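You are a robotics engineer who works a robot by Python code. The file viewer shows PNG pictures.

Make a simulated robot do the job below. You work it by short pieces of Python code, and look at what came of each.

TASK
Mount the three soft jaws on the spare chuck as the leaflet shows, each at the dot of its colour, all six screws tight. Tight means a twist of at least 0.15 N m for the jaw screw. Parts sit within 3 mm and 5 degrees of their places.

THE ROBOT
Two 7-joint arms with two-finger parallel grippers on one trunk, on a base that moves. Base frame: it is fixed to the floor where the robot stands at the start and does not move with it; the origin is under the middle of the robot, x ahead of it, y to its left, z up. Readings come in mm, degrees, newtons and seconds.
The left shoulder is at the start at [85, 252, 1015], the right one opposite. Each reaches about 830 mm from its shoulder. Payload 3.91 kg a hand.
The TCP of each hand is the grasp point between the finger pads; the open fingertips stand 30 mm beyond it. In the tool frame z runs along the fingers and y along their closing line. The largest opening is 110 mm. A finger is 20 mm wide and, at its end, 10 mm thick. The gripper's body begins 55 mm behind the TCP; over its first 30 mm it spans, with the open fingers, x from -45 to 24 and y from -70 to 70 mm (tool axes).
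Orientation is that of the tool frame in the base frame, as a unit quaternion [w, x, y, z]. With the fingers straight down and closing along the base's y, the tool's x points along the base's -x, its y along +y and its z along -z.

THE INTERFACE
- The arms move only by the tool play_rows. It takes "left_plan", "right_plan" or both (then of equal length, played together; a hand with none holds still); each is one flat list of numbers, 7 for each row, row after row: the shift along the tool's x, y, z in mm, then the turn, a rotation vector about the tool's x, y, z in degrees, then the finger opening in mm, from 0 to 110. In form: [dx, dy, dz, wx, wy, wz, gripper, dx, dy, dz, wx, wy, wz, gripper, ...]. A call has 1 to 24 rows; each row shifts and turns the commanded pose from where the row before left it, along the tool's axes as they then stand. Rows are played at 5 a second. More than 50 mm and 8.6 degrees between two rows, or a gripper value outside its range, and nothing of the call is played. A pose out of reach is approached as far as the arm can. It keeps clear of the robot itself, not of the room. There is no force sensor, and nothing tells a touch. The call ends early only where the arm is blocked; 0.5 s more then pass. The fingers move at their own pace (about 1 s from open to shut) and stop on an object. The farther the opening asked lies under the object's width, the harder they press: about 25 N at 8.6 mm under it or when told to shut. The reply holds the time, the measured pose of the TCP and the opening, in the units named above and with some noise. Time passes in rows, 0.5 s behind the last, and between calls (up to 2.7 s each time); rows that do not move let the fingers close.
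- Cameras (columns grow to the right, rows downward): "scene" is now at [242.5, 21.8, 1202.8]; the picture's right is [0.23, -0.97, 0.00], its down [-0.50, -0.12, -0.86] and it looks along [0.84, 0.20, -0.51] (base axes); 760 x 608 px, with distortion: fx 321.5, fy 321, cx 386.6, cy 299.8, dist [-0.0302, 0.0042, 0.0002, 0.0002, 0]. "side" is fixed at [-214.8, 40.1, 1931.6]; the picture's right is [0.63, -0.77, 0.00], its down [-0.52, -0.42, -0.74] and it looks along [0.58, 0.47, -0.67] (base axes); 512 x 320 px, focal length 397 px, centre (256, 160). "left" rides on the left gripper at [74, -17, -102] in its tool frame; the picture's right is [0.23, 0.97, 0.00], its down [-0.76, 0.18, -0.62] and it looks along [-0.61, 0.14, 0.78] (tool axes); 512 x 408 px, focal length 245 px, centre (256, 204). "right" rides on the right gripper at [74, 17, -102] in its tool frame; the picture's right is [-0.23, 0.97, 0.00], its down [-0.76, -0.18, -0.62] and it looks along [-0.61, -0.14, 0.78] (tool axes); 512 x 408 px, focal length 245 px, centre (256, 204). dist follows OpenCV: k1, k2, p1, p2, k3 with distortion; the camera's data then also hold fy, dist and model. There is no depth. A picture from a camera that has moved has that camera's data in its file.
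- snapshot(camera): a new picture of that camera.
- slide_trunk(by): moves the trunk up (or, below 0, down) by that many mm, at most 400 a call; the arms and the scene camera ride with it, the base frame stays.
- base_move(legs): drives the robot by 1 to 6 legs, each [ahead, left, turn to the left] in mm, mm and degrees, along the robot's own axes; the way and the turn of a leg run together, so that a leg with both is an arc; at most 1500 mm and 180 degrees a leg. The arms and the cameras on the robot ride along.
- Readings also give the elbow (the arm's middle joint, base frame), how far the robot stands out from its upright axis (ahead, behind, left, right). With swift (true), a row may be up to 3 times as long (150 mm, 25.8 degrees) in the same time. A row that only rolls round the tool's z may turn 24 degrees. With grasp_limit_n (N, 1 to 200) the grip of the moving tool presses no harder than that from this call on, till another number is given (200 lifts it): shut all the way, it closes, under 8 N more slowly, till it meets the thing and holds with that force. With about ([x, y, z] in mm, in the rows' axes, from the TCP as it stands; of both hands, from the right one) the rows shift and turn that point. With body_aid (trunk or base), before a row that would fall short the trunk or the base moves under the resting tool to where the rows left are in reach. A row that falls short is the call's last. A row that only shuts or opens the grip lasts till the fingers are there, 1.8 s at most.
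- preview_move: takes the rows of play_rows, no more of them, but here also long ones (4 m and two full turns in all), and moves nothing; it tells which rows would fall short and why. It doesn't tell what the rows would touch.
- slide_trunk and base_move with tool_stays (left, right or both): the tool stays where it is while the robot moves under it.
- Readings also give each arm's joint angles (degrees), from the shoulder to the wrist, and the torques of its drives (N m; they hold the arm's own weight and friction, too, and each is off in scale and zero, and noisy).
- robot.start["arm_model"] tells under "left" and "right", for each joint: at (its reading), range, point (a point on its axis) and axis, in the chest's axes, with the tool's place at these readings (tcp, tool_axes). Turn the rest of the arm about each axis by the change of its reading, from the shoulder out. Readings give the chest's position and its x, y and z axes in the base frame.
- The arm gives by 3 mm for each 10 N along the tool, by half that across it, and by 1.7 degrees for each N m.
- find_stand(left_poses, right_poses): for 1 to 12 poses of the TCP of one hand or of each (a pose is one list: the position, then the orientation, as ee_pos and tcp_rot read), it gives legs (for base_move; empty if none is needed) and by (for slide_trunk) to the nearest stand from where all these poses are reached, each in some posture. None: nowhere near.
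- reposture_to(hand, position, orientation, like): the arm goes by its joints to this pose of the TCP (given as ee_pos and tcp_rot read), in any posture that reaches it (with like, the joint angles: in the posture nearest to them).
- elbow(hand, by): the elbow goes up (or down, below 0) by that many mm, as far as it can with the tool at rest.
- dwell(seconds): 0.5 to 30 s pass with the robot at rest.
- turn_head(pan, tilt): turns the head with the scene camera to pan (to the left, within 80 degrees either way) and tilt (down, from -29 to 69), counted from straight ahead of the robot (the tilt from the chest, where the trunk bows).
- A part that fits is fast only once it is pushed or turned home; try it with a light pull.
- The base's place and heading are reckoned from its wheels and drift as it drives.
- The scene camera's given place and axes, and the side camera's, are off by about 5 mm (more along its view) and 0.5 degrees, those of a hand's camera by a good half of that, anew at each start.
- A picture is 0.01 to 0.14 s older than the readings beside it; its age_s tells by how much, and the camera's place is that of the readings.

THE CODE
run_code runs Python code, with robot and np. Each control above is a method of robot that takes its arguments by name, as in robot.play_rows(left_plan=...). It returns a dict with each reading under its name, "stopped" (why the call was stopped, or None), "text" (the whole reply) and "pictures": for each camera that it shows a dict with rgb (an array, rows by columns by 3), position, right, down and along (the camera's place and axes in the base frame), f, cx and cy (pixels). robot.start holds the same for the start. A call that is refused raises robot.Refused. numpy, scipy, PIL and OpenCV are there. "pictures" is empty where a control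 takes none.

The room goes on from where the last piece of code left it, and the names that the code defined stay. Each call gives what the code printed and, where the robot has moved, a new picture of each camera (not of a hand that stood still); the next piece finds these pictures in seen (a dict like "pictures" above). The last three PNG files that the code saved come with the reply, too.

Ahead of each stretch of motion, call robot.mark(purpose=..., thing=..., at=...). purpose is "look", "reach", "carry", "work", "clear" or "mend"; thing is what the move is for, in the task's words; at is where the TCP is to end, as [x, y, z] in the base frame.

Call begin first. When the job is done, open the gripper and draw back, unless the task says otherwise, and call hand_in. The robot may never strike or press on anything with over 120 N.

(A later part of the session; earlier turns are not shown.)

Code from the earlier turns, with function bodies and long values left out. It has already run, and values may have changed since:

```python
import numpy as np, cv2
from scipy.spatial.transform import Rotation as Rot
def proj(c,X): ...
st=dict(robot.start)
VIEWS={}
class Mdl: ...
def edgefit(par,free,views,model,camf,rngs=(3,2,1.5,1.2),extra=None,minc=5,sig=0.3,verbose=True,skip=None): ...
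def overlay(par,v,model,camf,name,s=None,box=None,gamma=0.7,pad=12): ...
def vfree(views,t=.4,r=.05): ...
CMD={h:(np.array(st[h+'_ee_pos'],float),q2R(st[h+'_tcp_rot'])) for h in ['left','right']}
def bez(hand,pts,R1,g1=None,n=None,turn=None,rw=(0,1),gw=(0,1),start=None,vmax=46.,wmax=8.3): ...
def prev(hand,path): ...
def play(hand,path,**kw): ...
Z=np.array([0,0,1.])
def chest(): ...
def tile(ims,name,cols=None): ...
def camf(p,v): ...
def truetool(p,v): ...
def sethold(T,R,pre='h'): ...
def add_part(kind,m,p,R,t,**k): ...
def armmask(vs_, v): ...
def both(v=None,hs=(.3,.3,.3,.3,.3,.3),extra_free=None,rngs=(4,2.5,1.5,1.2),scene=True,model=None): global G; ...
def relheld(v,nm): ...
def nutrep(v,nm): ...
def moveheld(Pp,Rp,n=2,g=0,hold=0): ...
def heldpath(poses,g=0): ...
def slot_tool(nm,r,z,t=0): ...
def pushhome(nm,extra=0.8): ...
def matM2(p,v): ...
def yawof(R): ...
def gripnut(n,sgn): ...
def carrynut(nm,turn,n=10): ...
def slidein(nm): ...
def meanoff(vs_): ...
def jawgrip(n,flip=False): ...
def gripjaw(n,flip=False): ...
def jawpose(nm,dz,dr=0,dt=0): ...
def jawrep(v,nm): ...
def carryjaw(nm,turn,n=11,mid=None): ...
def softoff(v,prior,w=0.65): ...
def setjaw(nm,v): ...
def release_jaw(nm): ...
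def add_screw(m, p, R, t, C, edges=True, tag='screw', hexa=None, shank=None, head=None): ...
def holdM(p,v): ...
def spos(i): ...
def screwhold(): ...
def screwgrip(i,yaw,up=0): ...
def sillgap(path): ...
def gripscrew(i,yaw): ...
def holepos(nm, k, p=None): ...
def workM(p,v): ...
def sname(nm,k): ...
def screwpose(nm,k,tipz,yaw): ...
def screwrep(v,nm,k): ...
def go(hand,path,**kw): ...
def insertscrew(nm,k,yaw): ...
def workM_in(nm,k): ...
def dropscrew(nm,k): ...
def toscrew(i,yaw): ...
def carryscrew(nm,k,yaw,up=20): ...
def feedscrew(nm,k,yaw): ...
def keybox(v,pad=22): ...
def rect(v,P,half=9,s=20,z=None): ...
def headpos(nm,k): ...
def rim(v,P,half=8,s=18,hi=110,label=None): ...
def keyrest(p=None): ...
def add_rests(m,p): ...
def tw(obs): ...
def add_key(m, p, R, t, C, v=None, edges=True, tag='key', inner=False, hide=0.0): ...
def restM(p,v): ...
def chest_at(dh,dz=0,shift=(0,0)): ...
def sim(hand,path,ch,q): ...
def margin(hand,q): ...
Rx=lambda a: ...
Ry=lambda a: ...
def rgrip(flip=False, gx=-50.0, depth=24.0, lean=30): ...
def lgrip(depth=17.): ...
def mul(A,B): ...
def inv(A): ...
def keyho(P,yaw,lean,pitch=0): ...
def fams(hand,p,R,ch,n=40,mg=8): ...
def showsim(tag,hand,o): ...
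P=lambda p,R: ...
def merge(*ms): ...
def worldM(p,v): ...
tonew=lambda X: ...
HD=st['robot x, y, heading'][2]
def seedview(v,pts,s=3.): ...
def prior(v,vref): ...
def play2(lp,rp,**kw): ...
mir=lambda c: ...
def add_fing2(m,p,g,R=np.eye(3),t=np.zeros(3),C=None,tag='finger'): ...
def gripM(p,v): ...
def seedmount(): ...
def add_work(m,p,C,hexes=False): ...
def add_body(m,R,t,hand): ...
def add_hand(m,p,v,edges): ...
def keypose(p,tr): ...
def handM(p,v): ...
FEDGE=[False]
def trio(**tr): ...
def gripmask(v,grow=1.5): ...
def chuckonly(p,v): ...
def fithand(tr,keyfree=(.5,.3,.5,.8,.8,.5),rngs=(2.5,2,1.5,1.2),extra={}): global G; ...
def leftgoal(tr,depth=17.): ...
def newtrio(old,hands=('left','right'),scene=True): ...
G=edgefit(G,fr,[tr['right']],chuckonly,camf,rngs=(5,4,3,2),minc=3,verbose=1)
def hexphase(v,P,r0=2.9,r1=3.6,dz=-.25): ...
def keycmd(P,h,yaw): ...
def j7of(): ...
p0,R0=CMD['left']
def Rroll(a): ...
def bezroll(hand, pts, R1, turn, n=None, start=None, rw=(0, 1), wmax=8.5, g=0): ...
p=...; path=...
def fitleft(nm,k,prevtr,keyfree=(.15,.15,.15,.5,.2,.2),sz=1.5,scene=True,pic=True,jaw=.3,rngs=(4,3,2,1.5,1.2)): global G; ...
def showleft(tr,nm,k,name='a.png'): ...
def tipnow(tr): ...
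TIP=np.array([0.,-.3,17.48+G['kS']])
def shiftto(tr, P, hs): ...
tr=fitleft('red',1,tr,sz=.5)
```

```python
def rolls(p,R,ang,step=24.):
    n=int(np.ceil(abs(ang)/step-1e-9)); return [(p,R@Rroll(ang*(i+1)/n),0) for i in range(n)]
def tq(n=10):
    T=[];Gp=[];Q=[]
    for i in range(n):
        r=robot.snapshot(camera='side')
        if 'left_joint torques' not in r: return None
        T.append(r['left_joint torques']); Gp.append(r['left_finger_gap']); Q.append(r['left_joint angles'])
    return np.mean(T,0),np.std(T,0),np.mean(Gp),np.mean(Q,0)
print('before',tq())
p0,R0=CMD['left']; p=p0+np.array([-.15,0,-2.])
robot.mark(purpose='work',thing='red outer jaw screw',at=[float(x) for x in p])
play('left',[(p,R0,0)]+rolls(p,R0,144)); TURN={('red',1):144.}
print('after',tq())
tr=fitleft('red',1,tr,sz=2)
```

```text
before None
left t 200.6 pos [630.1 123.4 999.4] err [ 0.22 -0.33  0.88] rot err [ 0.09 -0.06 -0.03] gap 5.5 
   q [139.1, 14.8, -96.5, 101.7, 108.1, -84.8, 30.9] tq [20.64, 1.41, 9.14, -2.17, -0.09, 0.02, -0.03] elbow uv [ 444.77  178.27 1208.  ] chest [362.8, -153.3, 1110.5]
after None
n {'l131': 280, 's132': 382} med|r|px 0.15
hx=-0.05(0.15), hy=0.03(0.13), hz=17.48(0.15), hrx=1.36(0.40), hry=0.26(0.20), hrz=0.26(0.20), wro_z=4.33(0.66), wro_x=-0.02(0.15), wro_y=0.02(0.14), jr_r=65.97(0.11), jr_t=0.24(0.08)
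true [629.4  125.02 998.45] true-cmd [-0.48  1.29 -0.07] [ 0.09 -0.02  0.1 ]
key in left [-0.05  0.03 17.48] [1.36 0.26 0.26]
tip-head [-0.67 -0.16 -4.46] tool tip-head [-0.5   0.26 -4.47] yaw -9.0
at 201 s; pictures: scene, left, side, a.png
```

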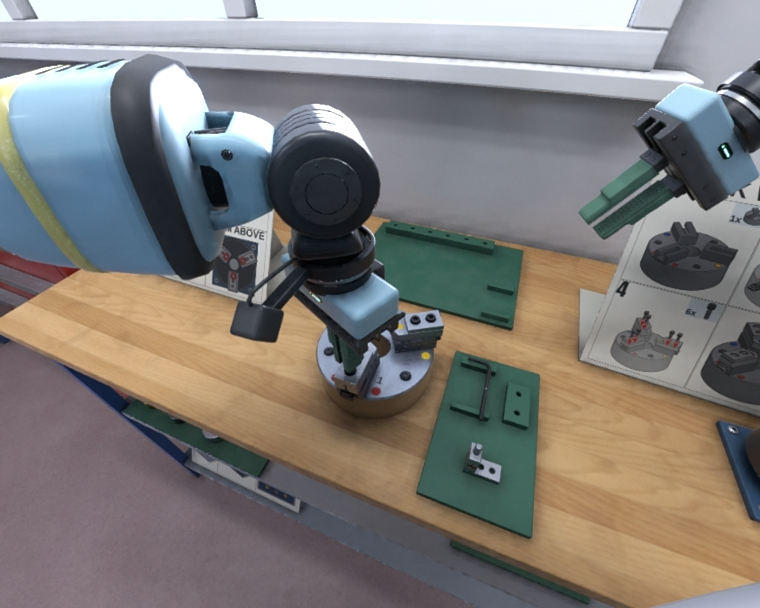

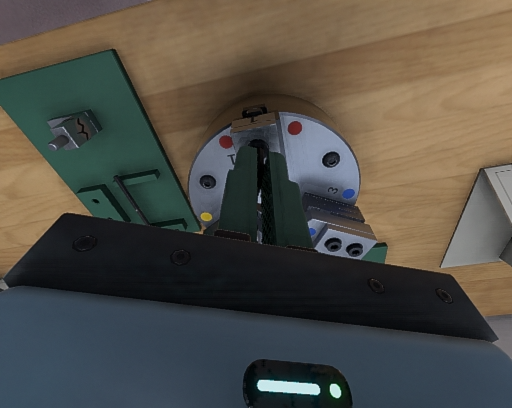

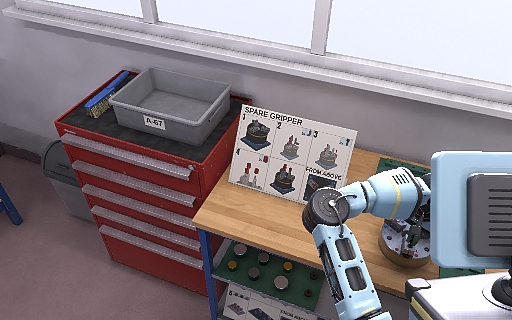

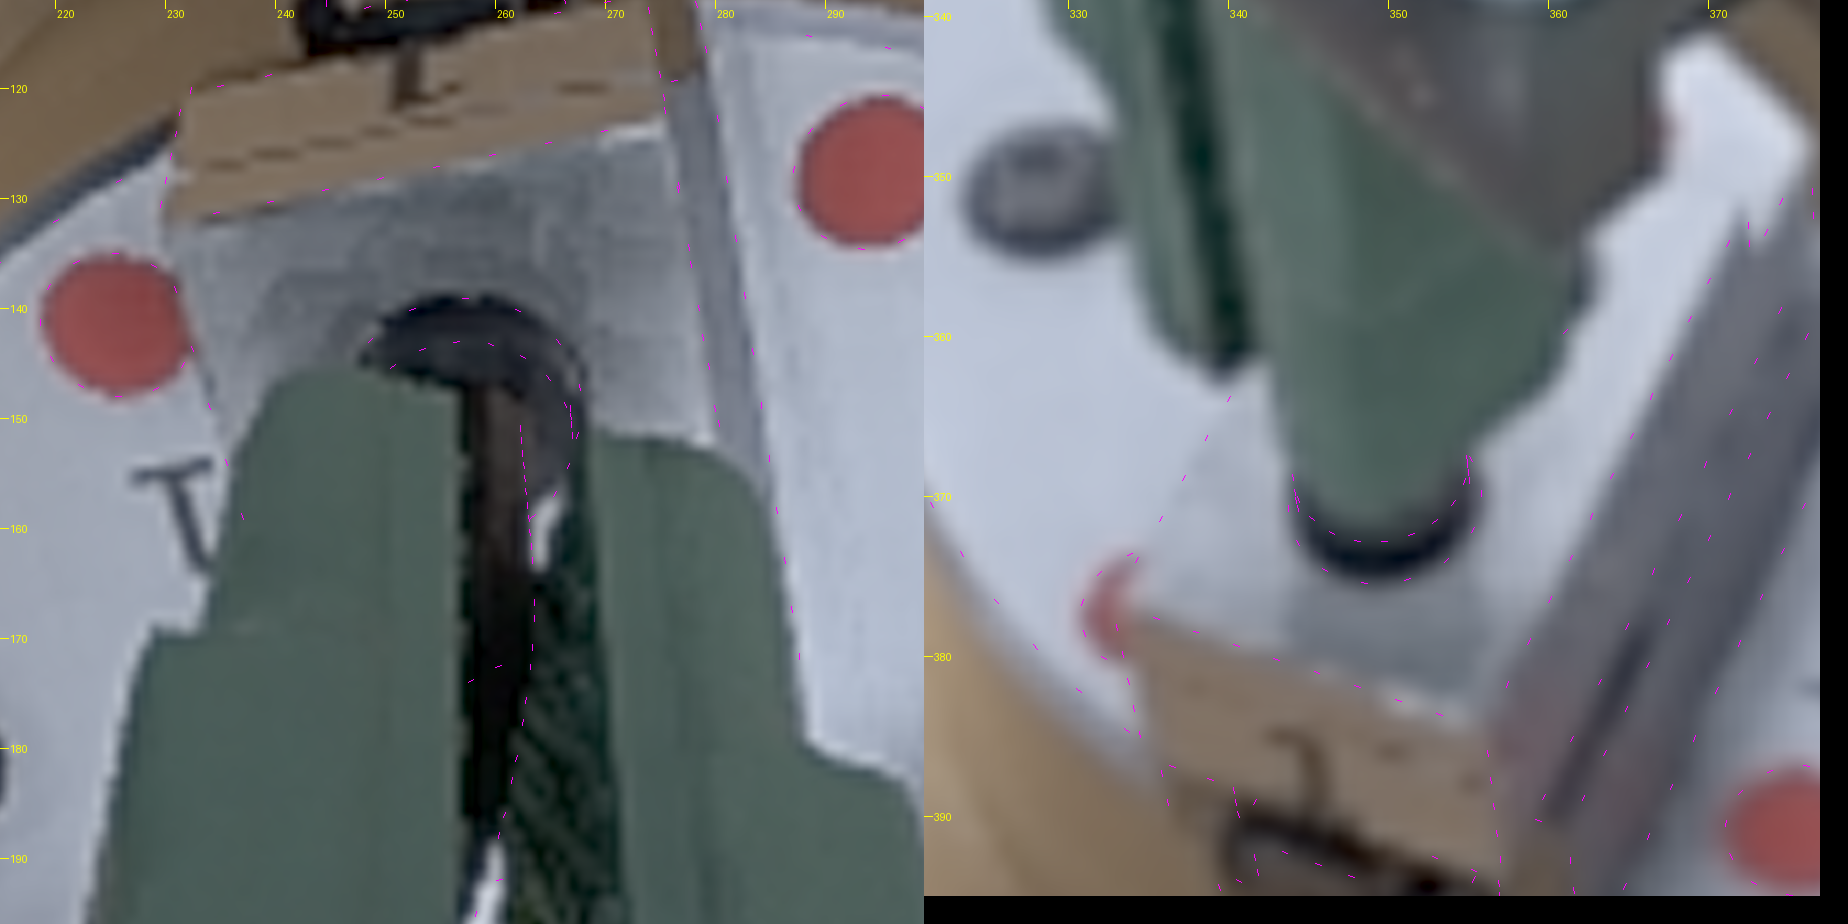

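```python
print(st.get("left joints allow a turn about the tool's z of"), list(robot.snapshot(camera='side').keys()))
p0,R0=CMD['left']; p=p0+np.array([.2,-.1,-.7])
path=[(p,R0,0)]+rolls(p,R0,186); print(prev('left',path)); showsim('roll','left',sim('left',path,chest(),st['left_joint angles']))
go('left',path); TURN[('red',1)]+=186; print(st.get("left joints allow a turn about the tool's z of"))
tr=fitleft('red',1,tr,sz=2)
```

```text
[200.0, -160.0] ['stopped', 'text', 'taken', 'pictures']
every row is in reach
  roll       end [ 128.   15.  -84.  102.   99.  -96. -152.] e 0.0 min margins [31. 38. 50. 42. 56. 19. 20.] elbow end [ 457.  185. 1148.] max u [ 457.  185. 1148.]
9 rows: every row is in reach | sill 406.0
left t 202.8 pos [629.  122.6 997.8] err [-1.08 -1.03 -0.02] rot err [ 0.33  0.02 -0.02] gap 5.5 
   q [127.6, 14.6, -83.9, 101.7, 99.0, -96.4, -152.2] tq [20.93, 0.62, 9.29, -0.64, -0.04, 0.4, 0.02] elbow uv [ 455.98  185.78 1150.5 ] chest [361.4, -152.3, 1111.5]
[20.0, -350.0]
n {'l133': 309, 's134': 469} med|r|px 0.19
hx=0.03(0.14), hy=0.14(0.13), hz=17.51(0.14), hrx=1.00(0.44), hry=0.29(0.18), hrz=0.26(0.15), wro_z=3.70(0.40), wro_x=0.04(0.13), wro_y=0.01(0.14), jr_r=66.07(0.08), jr_t=0.20(0.07)
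true [629.79 124.07 997.85] true-cmd [-0.3   0.43  0.03] [ 0.41  0.   -0.09]
key in left [ 0.03  0.14 17.51] [1.   0.29 0.26]
tip-head [ 0.28  0.26 -4.46] tool tip-head [ 0.05  0.19 -4.44] yaw 164.8
at 203 s; pictures: scene, left, side, a.png
```

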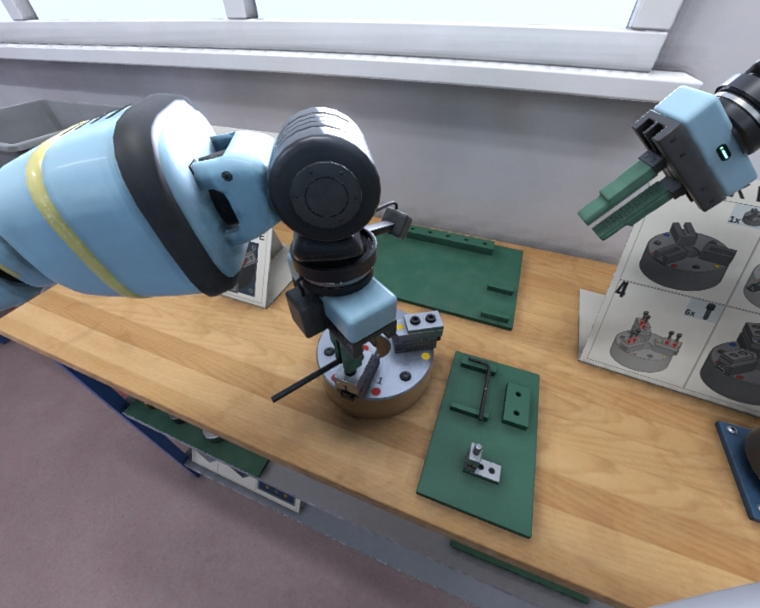

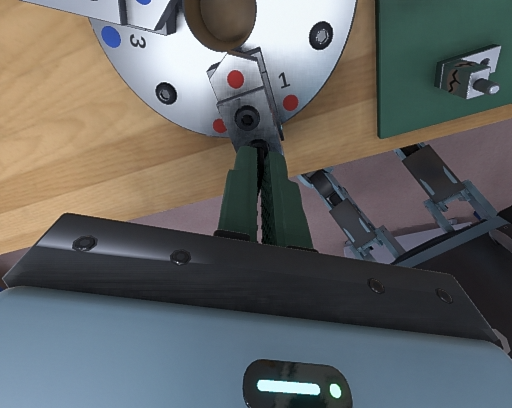

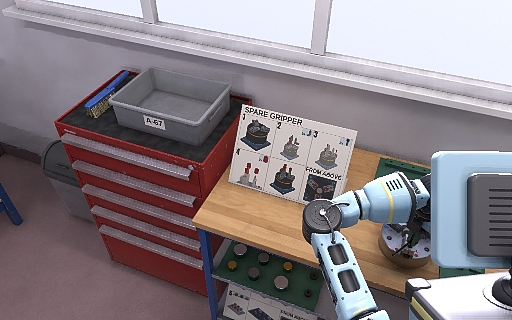

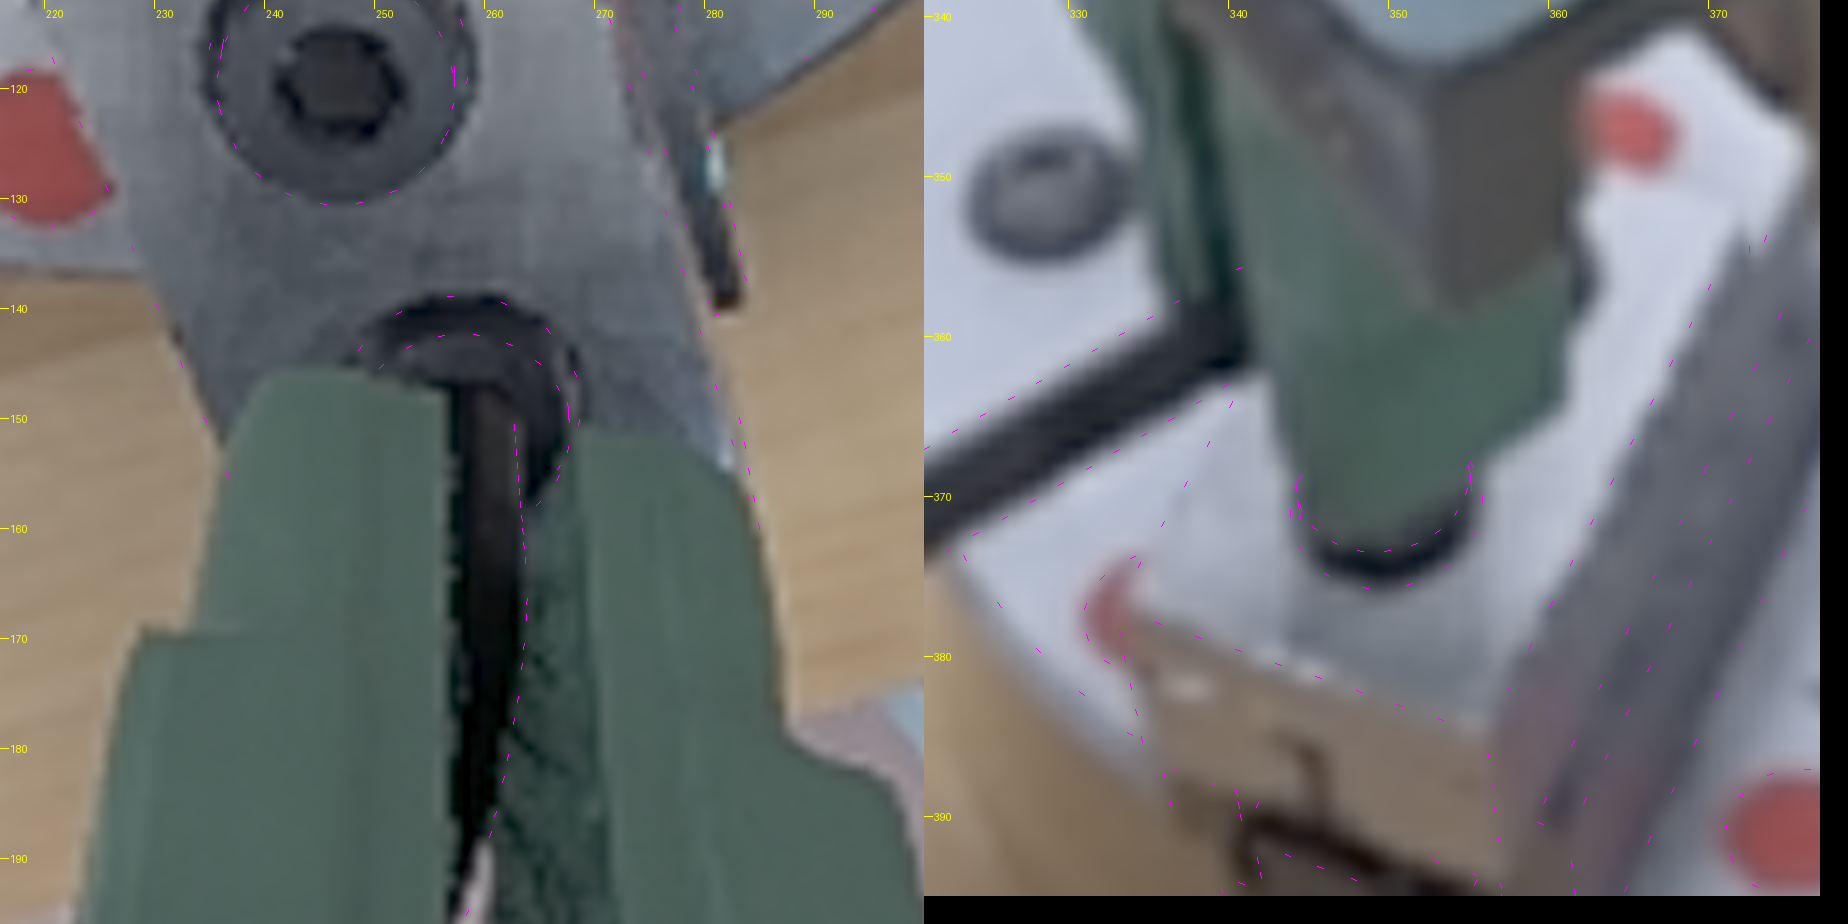

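```python
p0,R0=CMD['left']
for more in (0,10,18,24,30):
    path=(rolls(p0,R0,more) if more else []); R1=R0@Rroll(more); path+=[(p0+Z*7,R1,0)]+rolls(p0+Z*7,R1,-360)+[(p0,R1,0)]
    o=sim('left',path,chest(),st['left_joint angles']); print(more,prev('left',path)[:160]); print('    ',o[len(path)-17][0].round(),o[-1][0].round(),max(x[1] for x in o).round(1))
```

```text
0 left hand would fall short: row 16, 17 (row 16: joint 1, 7 at its end (1 is at the shoulder); short by 2.0 mm and 10.0 degrees; another posture of the arm reach
     [ 128.   14.  -83.  101.  100.  -97. -153.] [ 169.   -2. -136.   97.  153.  -56.  171.] 22.0
10 every row is in reach
     [ 128.   14.  -83.  101.   99.  -97. -162.] [ 169.    0. -132.  101.  145.  -56.  171.] 4.5
18 every row is in reach
     [ 127.   14.  -83.  101.   99.  -98. -170.] [ 165.    4. -127.  101.  137.  -59.  170.] 0.0
24 left hand would fall short: row 1, 2 (row 1: joint 7 at its end (1 is at the shoulder); short by 0.0 mm and 3.0 degrees; another posture of the arm reaches the 
     [ 129.   18.  -85.  102.  101.  -95. -171.] [ 161.    7. -122.  101.  130.  -63.  168.] 37.7
30 left hand would fall short: row 2, 3, 4 (row 2: joint 7 at its end (1 is at the shoulder); short by 1.0 mm and 9.0 degrees; another posture of the arm reaches t
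     [ 129.   18.  -86.  105.  101.  -96. -171.] [ 160.    8. -120.  101.  129.  -64.  164.] 70.1
at 203 s; pictures: scene, side
```

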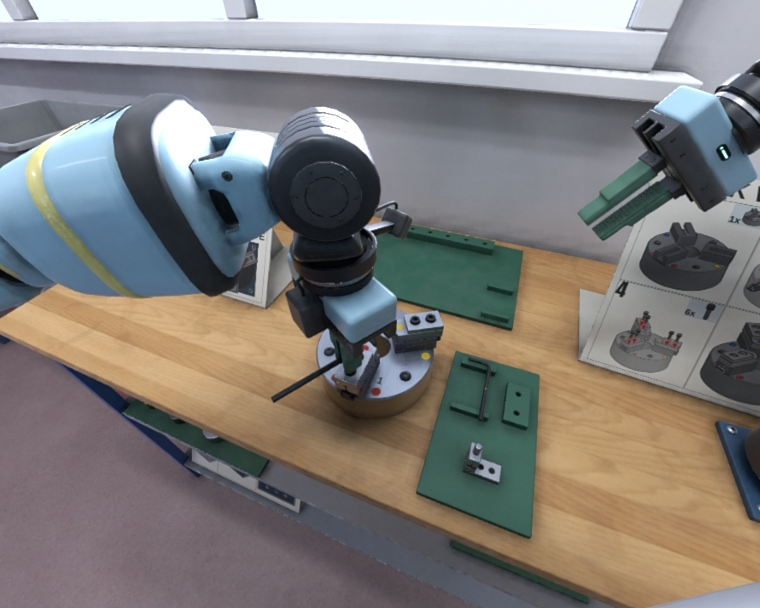

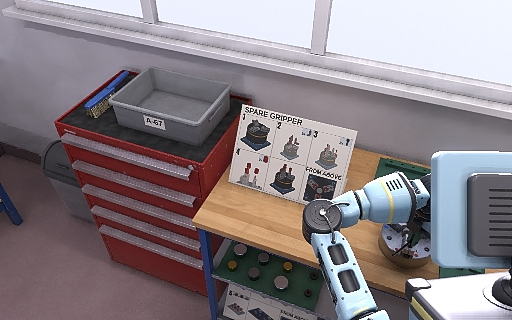

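```python
PITCH=1.25
def rewind(nm,k,tr,back=303.,depth=3.0,dxy=(0,0)):
    p0,R0=CMD['left']; top=headpos(nm,k)[2]-tipnow(tr)[2]; up=p0+Z*(top+2.2)+[*dxy,0]
    path=[(p0+Z*(top*.6),R0,0),(up,R0,0)]+rolls(up,R0,-back); R1=path[-1][1]
    path+=[(up,R1,0),(up-Z*2.2,R1,0),(up-Z*(2.2+depth),R1,0)]
    go('left',path)
rewind('red',1,tr); print(st.get("left joints allow a turn about the tool's z of"))
tr=fitleft('red',1,tr,sz=.6)
```

```text
18 rows: every row is in reach | sill 406.0
left t 206.7 pos [630.1 123.3 999.2] err [ 0.02 -0.33 -0.06] rot err [-0.15  0.09 -0.22] gap 5.5 
   q [152.6, 11.3, -111.6, 101.4, 120.4, -71.8, 141.5] tq [20.2, 2.24, 7.91, -3.11, 0.02, 0.2, 0.01] elbow uv [ 431.9  148.4 1268.7] chest [362.0, -152.8, 1109.0]
[320.0, -40.0]
n {'l135': 569, 's136': 492} med|r|px 0.20
hx=0.07(0.15), hy=0.13(0.13), hz=17.51(0.15), hrx=0.89(0.39), hry=0.31(0.19), hrz=0.34(0.18), wro_z=3.75(0.42), wro_x=-0.02(0.14), wro_y=-0.01(0.14), jr_r=65.93(0.07), jr_t=0.31(0.07)
true [629.87 124.23 998.68] true-cmd [-0.22  0.59 -0.57] [-0.08 -0.03 -0.15]
key in left [ 0.07  0.13 17.51] [0.89 0.31 0.34]
tip-head [ 0.4  -0.42 -3.68] tool tip-head [ 0.25 -0.21 -3.66] yaw 107.7
at 207 s; pictures: scene, left, side, a.png
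```

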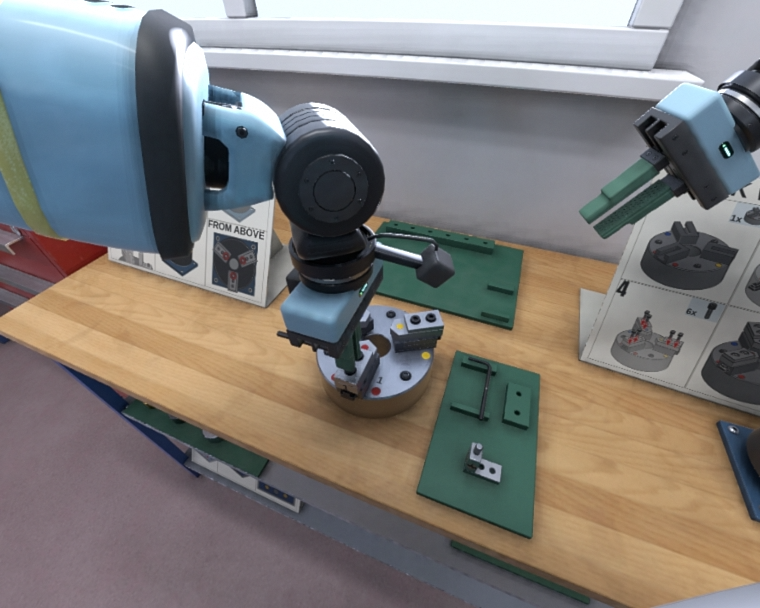

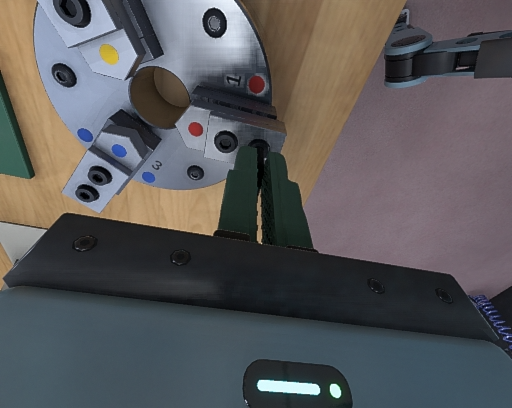

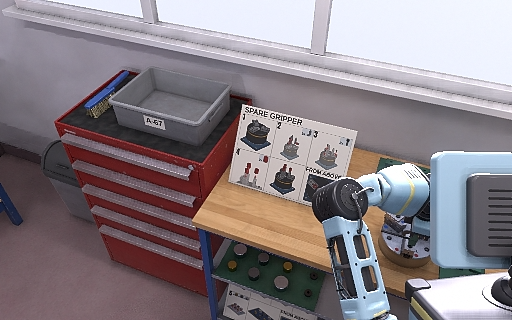

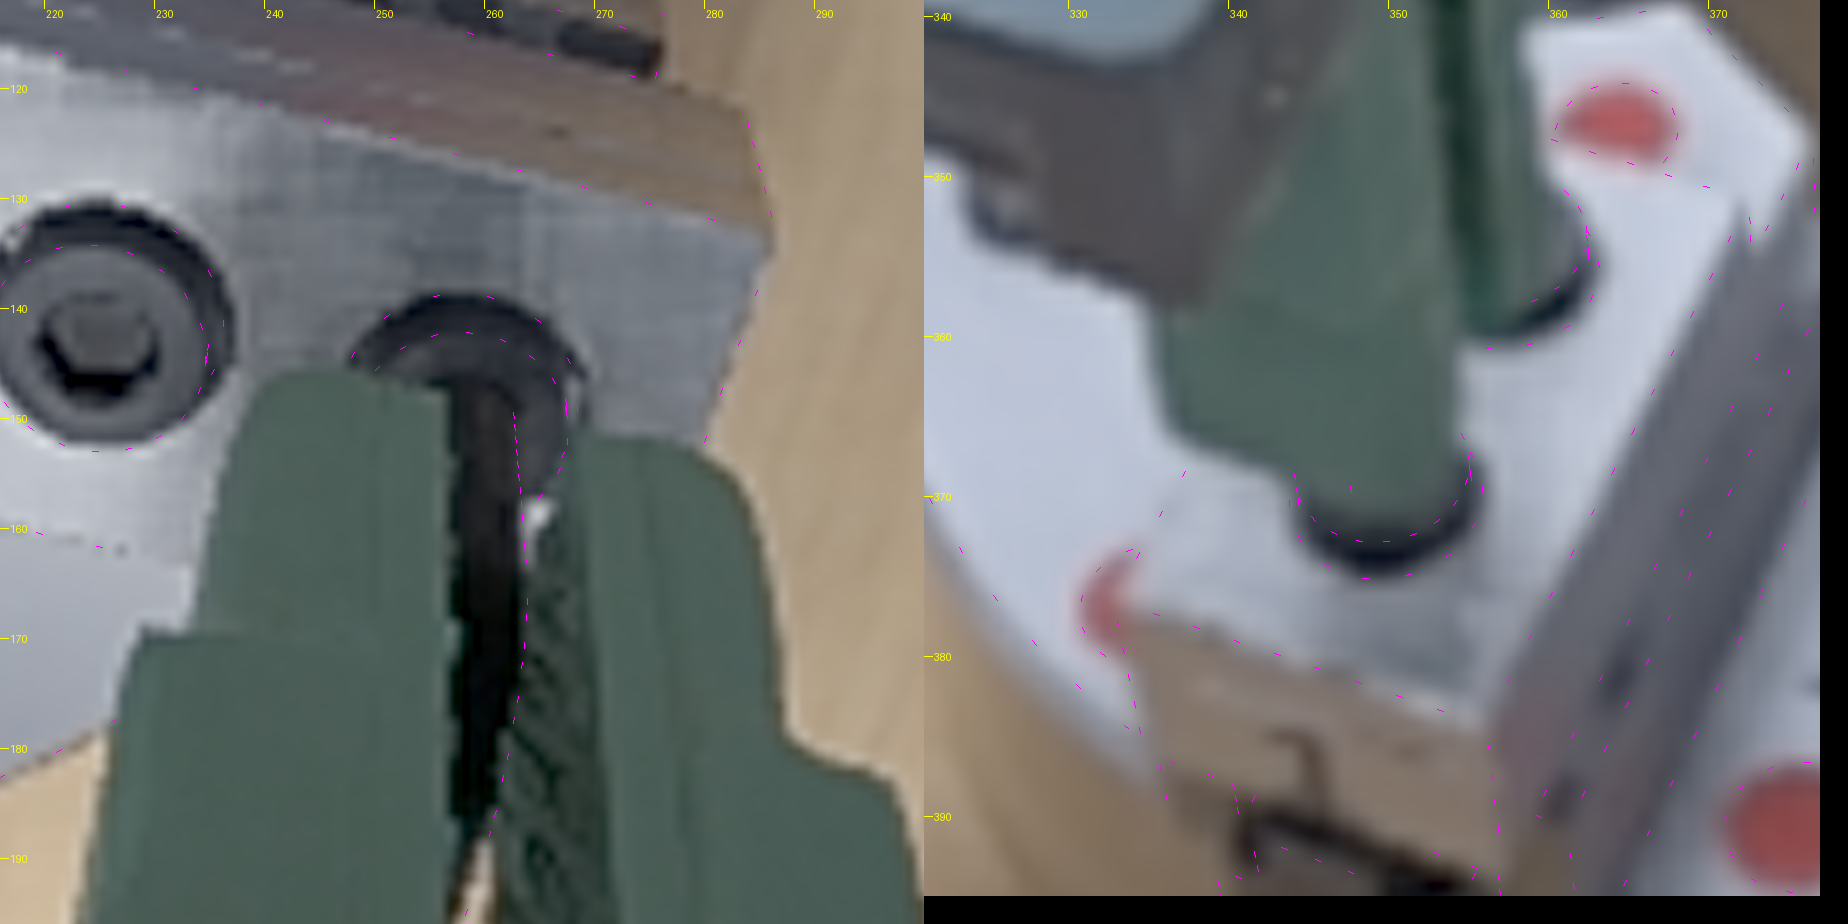

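```python
def stroke(nm,k,tr,ang,depth=4.6,lash=3.,step=24.):
    p0,R0=CMD['left']; d=headpos(nm,k)-tipnow(tr); p=p0+[d[0]*.4,d[1]*.4,d[2]-depth-PITCH*ang/360*.4]
    go('left',[(p,R0,0)]+rolls(p,R0,ang,step)); TURN[(nm,k)]=TURN.get((nm,k),0)+ang-lash; G[sname(nm,k)+'z']-=PITCH*(ang-lash)/360
    print('turned',TURN[(nm,k)],'allowed',st.get("left joints allow a turn about the tool's z of"))
stroke('red',1,tr,303)
tr=fitleft('red',1,tr,sz=1.5)
```

```text
14 rows: every row is in reach | sill 406.0
left t 209.9 pos [629.8 124.8 997.8] err [-0.18  1.08 -0.09] rot err [0.23 0.15 0.1 ] gap 5.5 
   q [127.9, 14.7, -84.1, 101.5, 99.4, -96.2, -152.2] tq [21.53, 0.14, 9.73, -1.26, -0.06, 0.23, 0.02] elbow uv [ 456.82  186.15 1149.7 ] chest [362.3, -152.9, 1109.7]
turned 630.0 allowed [20.0, -350.0]
n {'l137': 310, 's138': 477} med|r|px 0.20
hx=0.16(0.14), hy=0.22(0.12), hz=17.54(0.14), hrx=0.56(0.40), hry=0.31(0.18), hrz=0.39(0.15), wro_z=2.11(0.64), wro_x=-0.03(0.14), wro_y=0.01(0.14), jr_r=66.02(0.08), jr_t=0.21(0.07)
true [629.86 124.68 997.47] true-cmd [-0.12  0.97 -0.43] [0.13 0.11 0.27]
key in left [ 0.16  0.22 17.54] [0.56 0.31 0.39]
tip-head [ 0.31  0.27 -3.3 ] tool tip-head [ 0.04  0.55 -3.24] yaw 165.1
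at 210 s; pictures: scene, left, side, a.png
```

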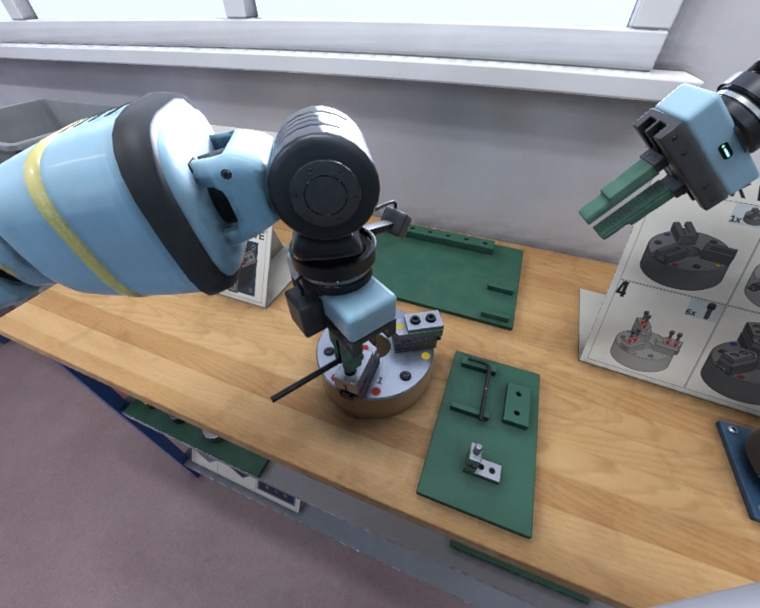

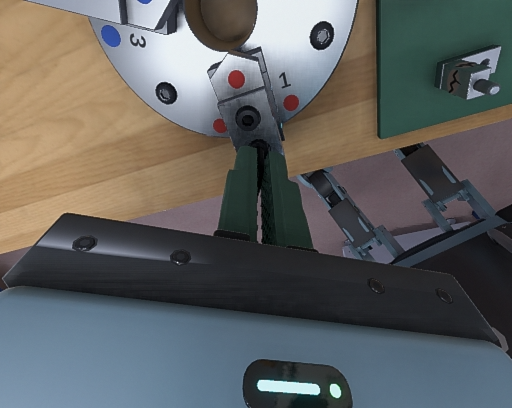

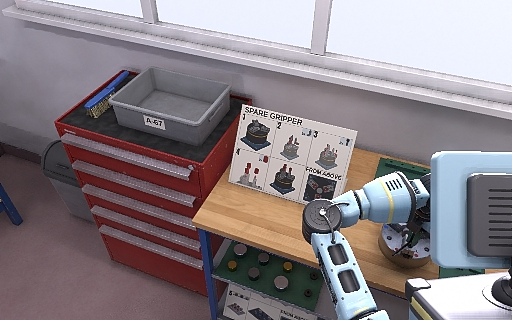

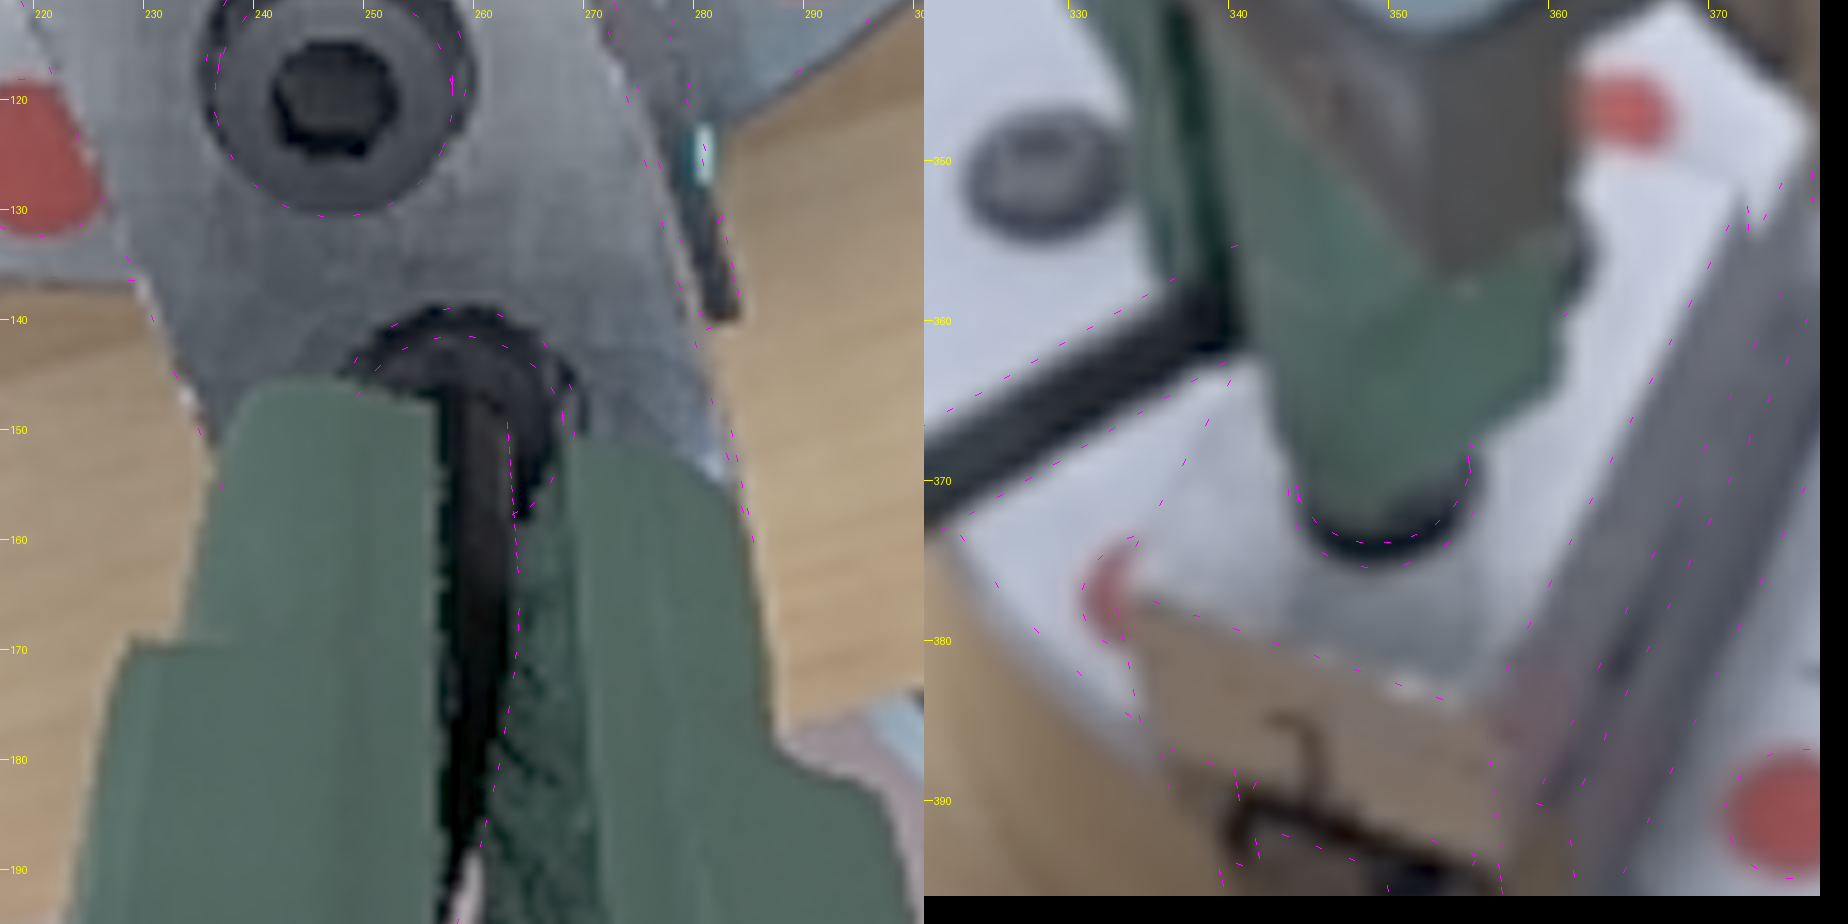

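```python
def boreM(p,v):
    m=Mdl(); nm,k=BORE[v]; m.frame(np.eye(3),holepos(nm,k,p)); m.cur='rim'; m.circ([0,0,0],p['jr'],24)
    m.cur='floor'; m.circ([0,0,-p['bd']],p['br'],36); m.circ([0,0,-p['bd']],p['jr'],36); m.box(0,.01,0,.01,-50,-49.9); return m.done()
BORE={'r95':('blue',-1),'r96':('blue',-1),'r93':('blue',-1),'r86':('red',1),'r82':('red',1),'r100':('blue',-1)}
G.update(bd=8.,br=4.5)
ims=[]
for v,(nm,k) in BORE.items():
    u_=proj(camf(G,v),holepos(nm,k)-Z*3)[0].round(); ims.append(overlay(G,v,boreM,camf,None,box=np.r_[u_-17,u_+17],s=18,gamma=.5))
tile(ims,'a.png',3)
```

```text
at 210 s; pictures: a.png
```

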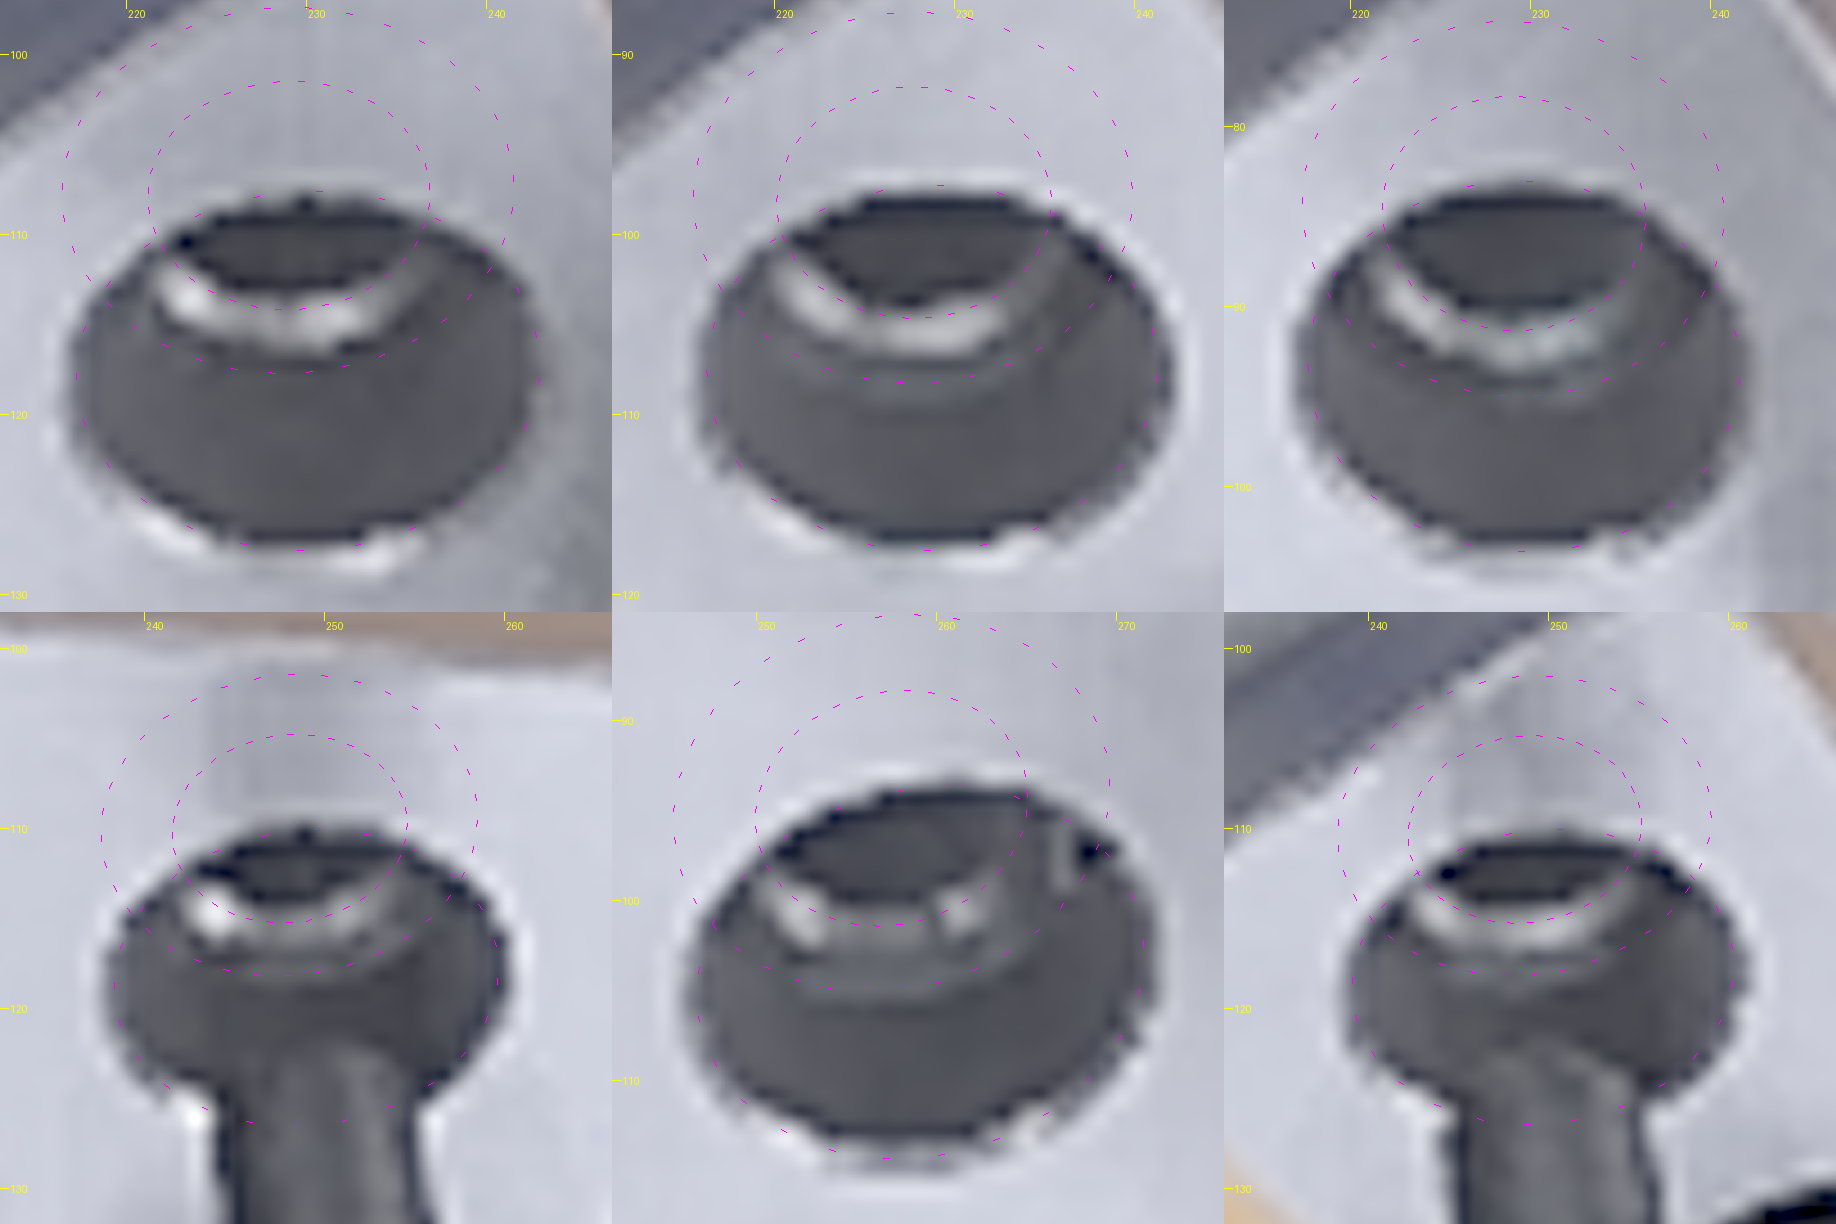

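```python
G['wro_z']=2.2
rewind('red',1,tr,depth=3.2)
tr=fitleft('red',1,tr,sz=.4,pic=False)
d=tipnow(tr)-headpos('red',1)
if d[2]<-2.2:
    stroke('red',1,tr,168); tr=fitleft('red',1,tr,sz=.6)
```

```text
18 rows: every row is in reach | sill 406.0
left t 213.9 pos [630.3 124.  997.6] err [ 0.32  0.28 -0.42] rot err [-0.09  0.18 -0.22] gap 5.5 
   q [152.8, 11.2, -111.9, 101.4, 120.7, -71.6, 141.3] tq [20.11, 2.2, 7.88, -3.39, 0.02, 0.2, -0.06] elbow uv [ 428.16  149.51 1269.3 ] chest [361.5, -151.7, 1109.5]
n {'l139': 570, 's140': 494} med|r|px 0.21
hx=0.17(0.14), hy=0.15(0.13), hz=17.54(0.15), hrx=0.76(0.36), hry=0.31(0.19), hrz=0.46(0.17), wro_z=2.42(0.32), wro_x=-0.03(0.14), wro_y=0.04(0.13), jr_r=65.98(0.08), jr_t=0.27(0.07)
true [629.91 124.27 998.06] true-cmd [-0.07  0.56  0.04] [-0.11  0.01 -0.19]
key in left [ 0.17  0.15 17.54] [0.76 0.31 0.46]
tip-head [ 0.43 -0.6  -3.01] tool tip-head [ 0.34 -0.26 -2.95] yaw 107.5
8 rows: every row is in reach | sill 406.0
left t 216.1 pos [631.1 123.8 996.6] err [ 1.25 -0.02  0.46] rot err [0.1  0.05 0.05] gap 5.5 
   q [136.2, 14.9, -93.5, 101.7, 105.7, -87.5, -19.2] tq [20.75, 1.03, 9.15, -1.61, 0.12, 0.07, -0.01] elbow uv [ 448.72  179.28 1190.1 ] chest [362.5, -152.8, 1109.5]
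turned 795.0 allowed [150.0, -210.0]
n {'l141': 559, 's142': 514} med|r|px 0.18
hx=0.19(0.14), hy=0.12(0.13), hz=17.54(0.14), hrx=0.97(0.44), hry=0.20(0.18), hrz=0.30(0.16), wro_z=1.68(0.43), wro_x=-0.01(0.14), wro_y=-0.02(0.14), jr_r=66.02(0.09), jr_t=0.23(0.07)
true [629.72 124.39 996.14] true-cmd [-0.13  0.57  0.  ] [0.1  0.05 0.  ]
key in left [ 0.19  0.12 17.54] [0.97 0.2  0.3 ]
tip-head [-0.68  0.02 -4.19] tool tip-head [-0.41 -0.17 -4.14] yaw -60.1
at 216 s; pictures: scene, left, side, a.png
```

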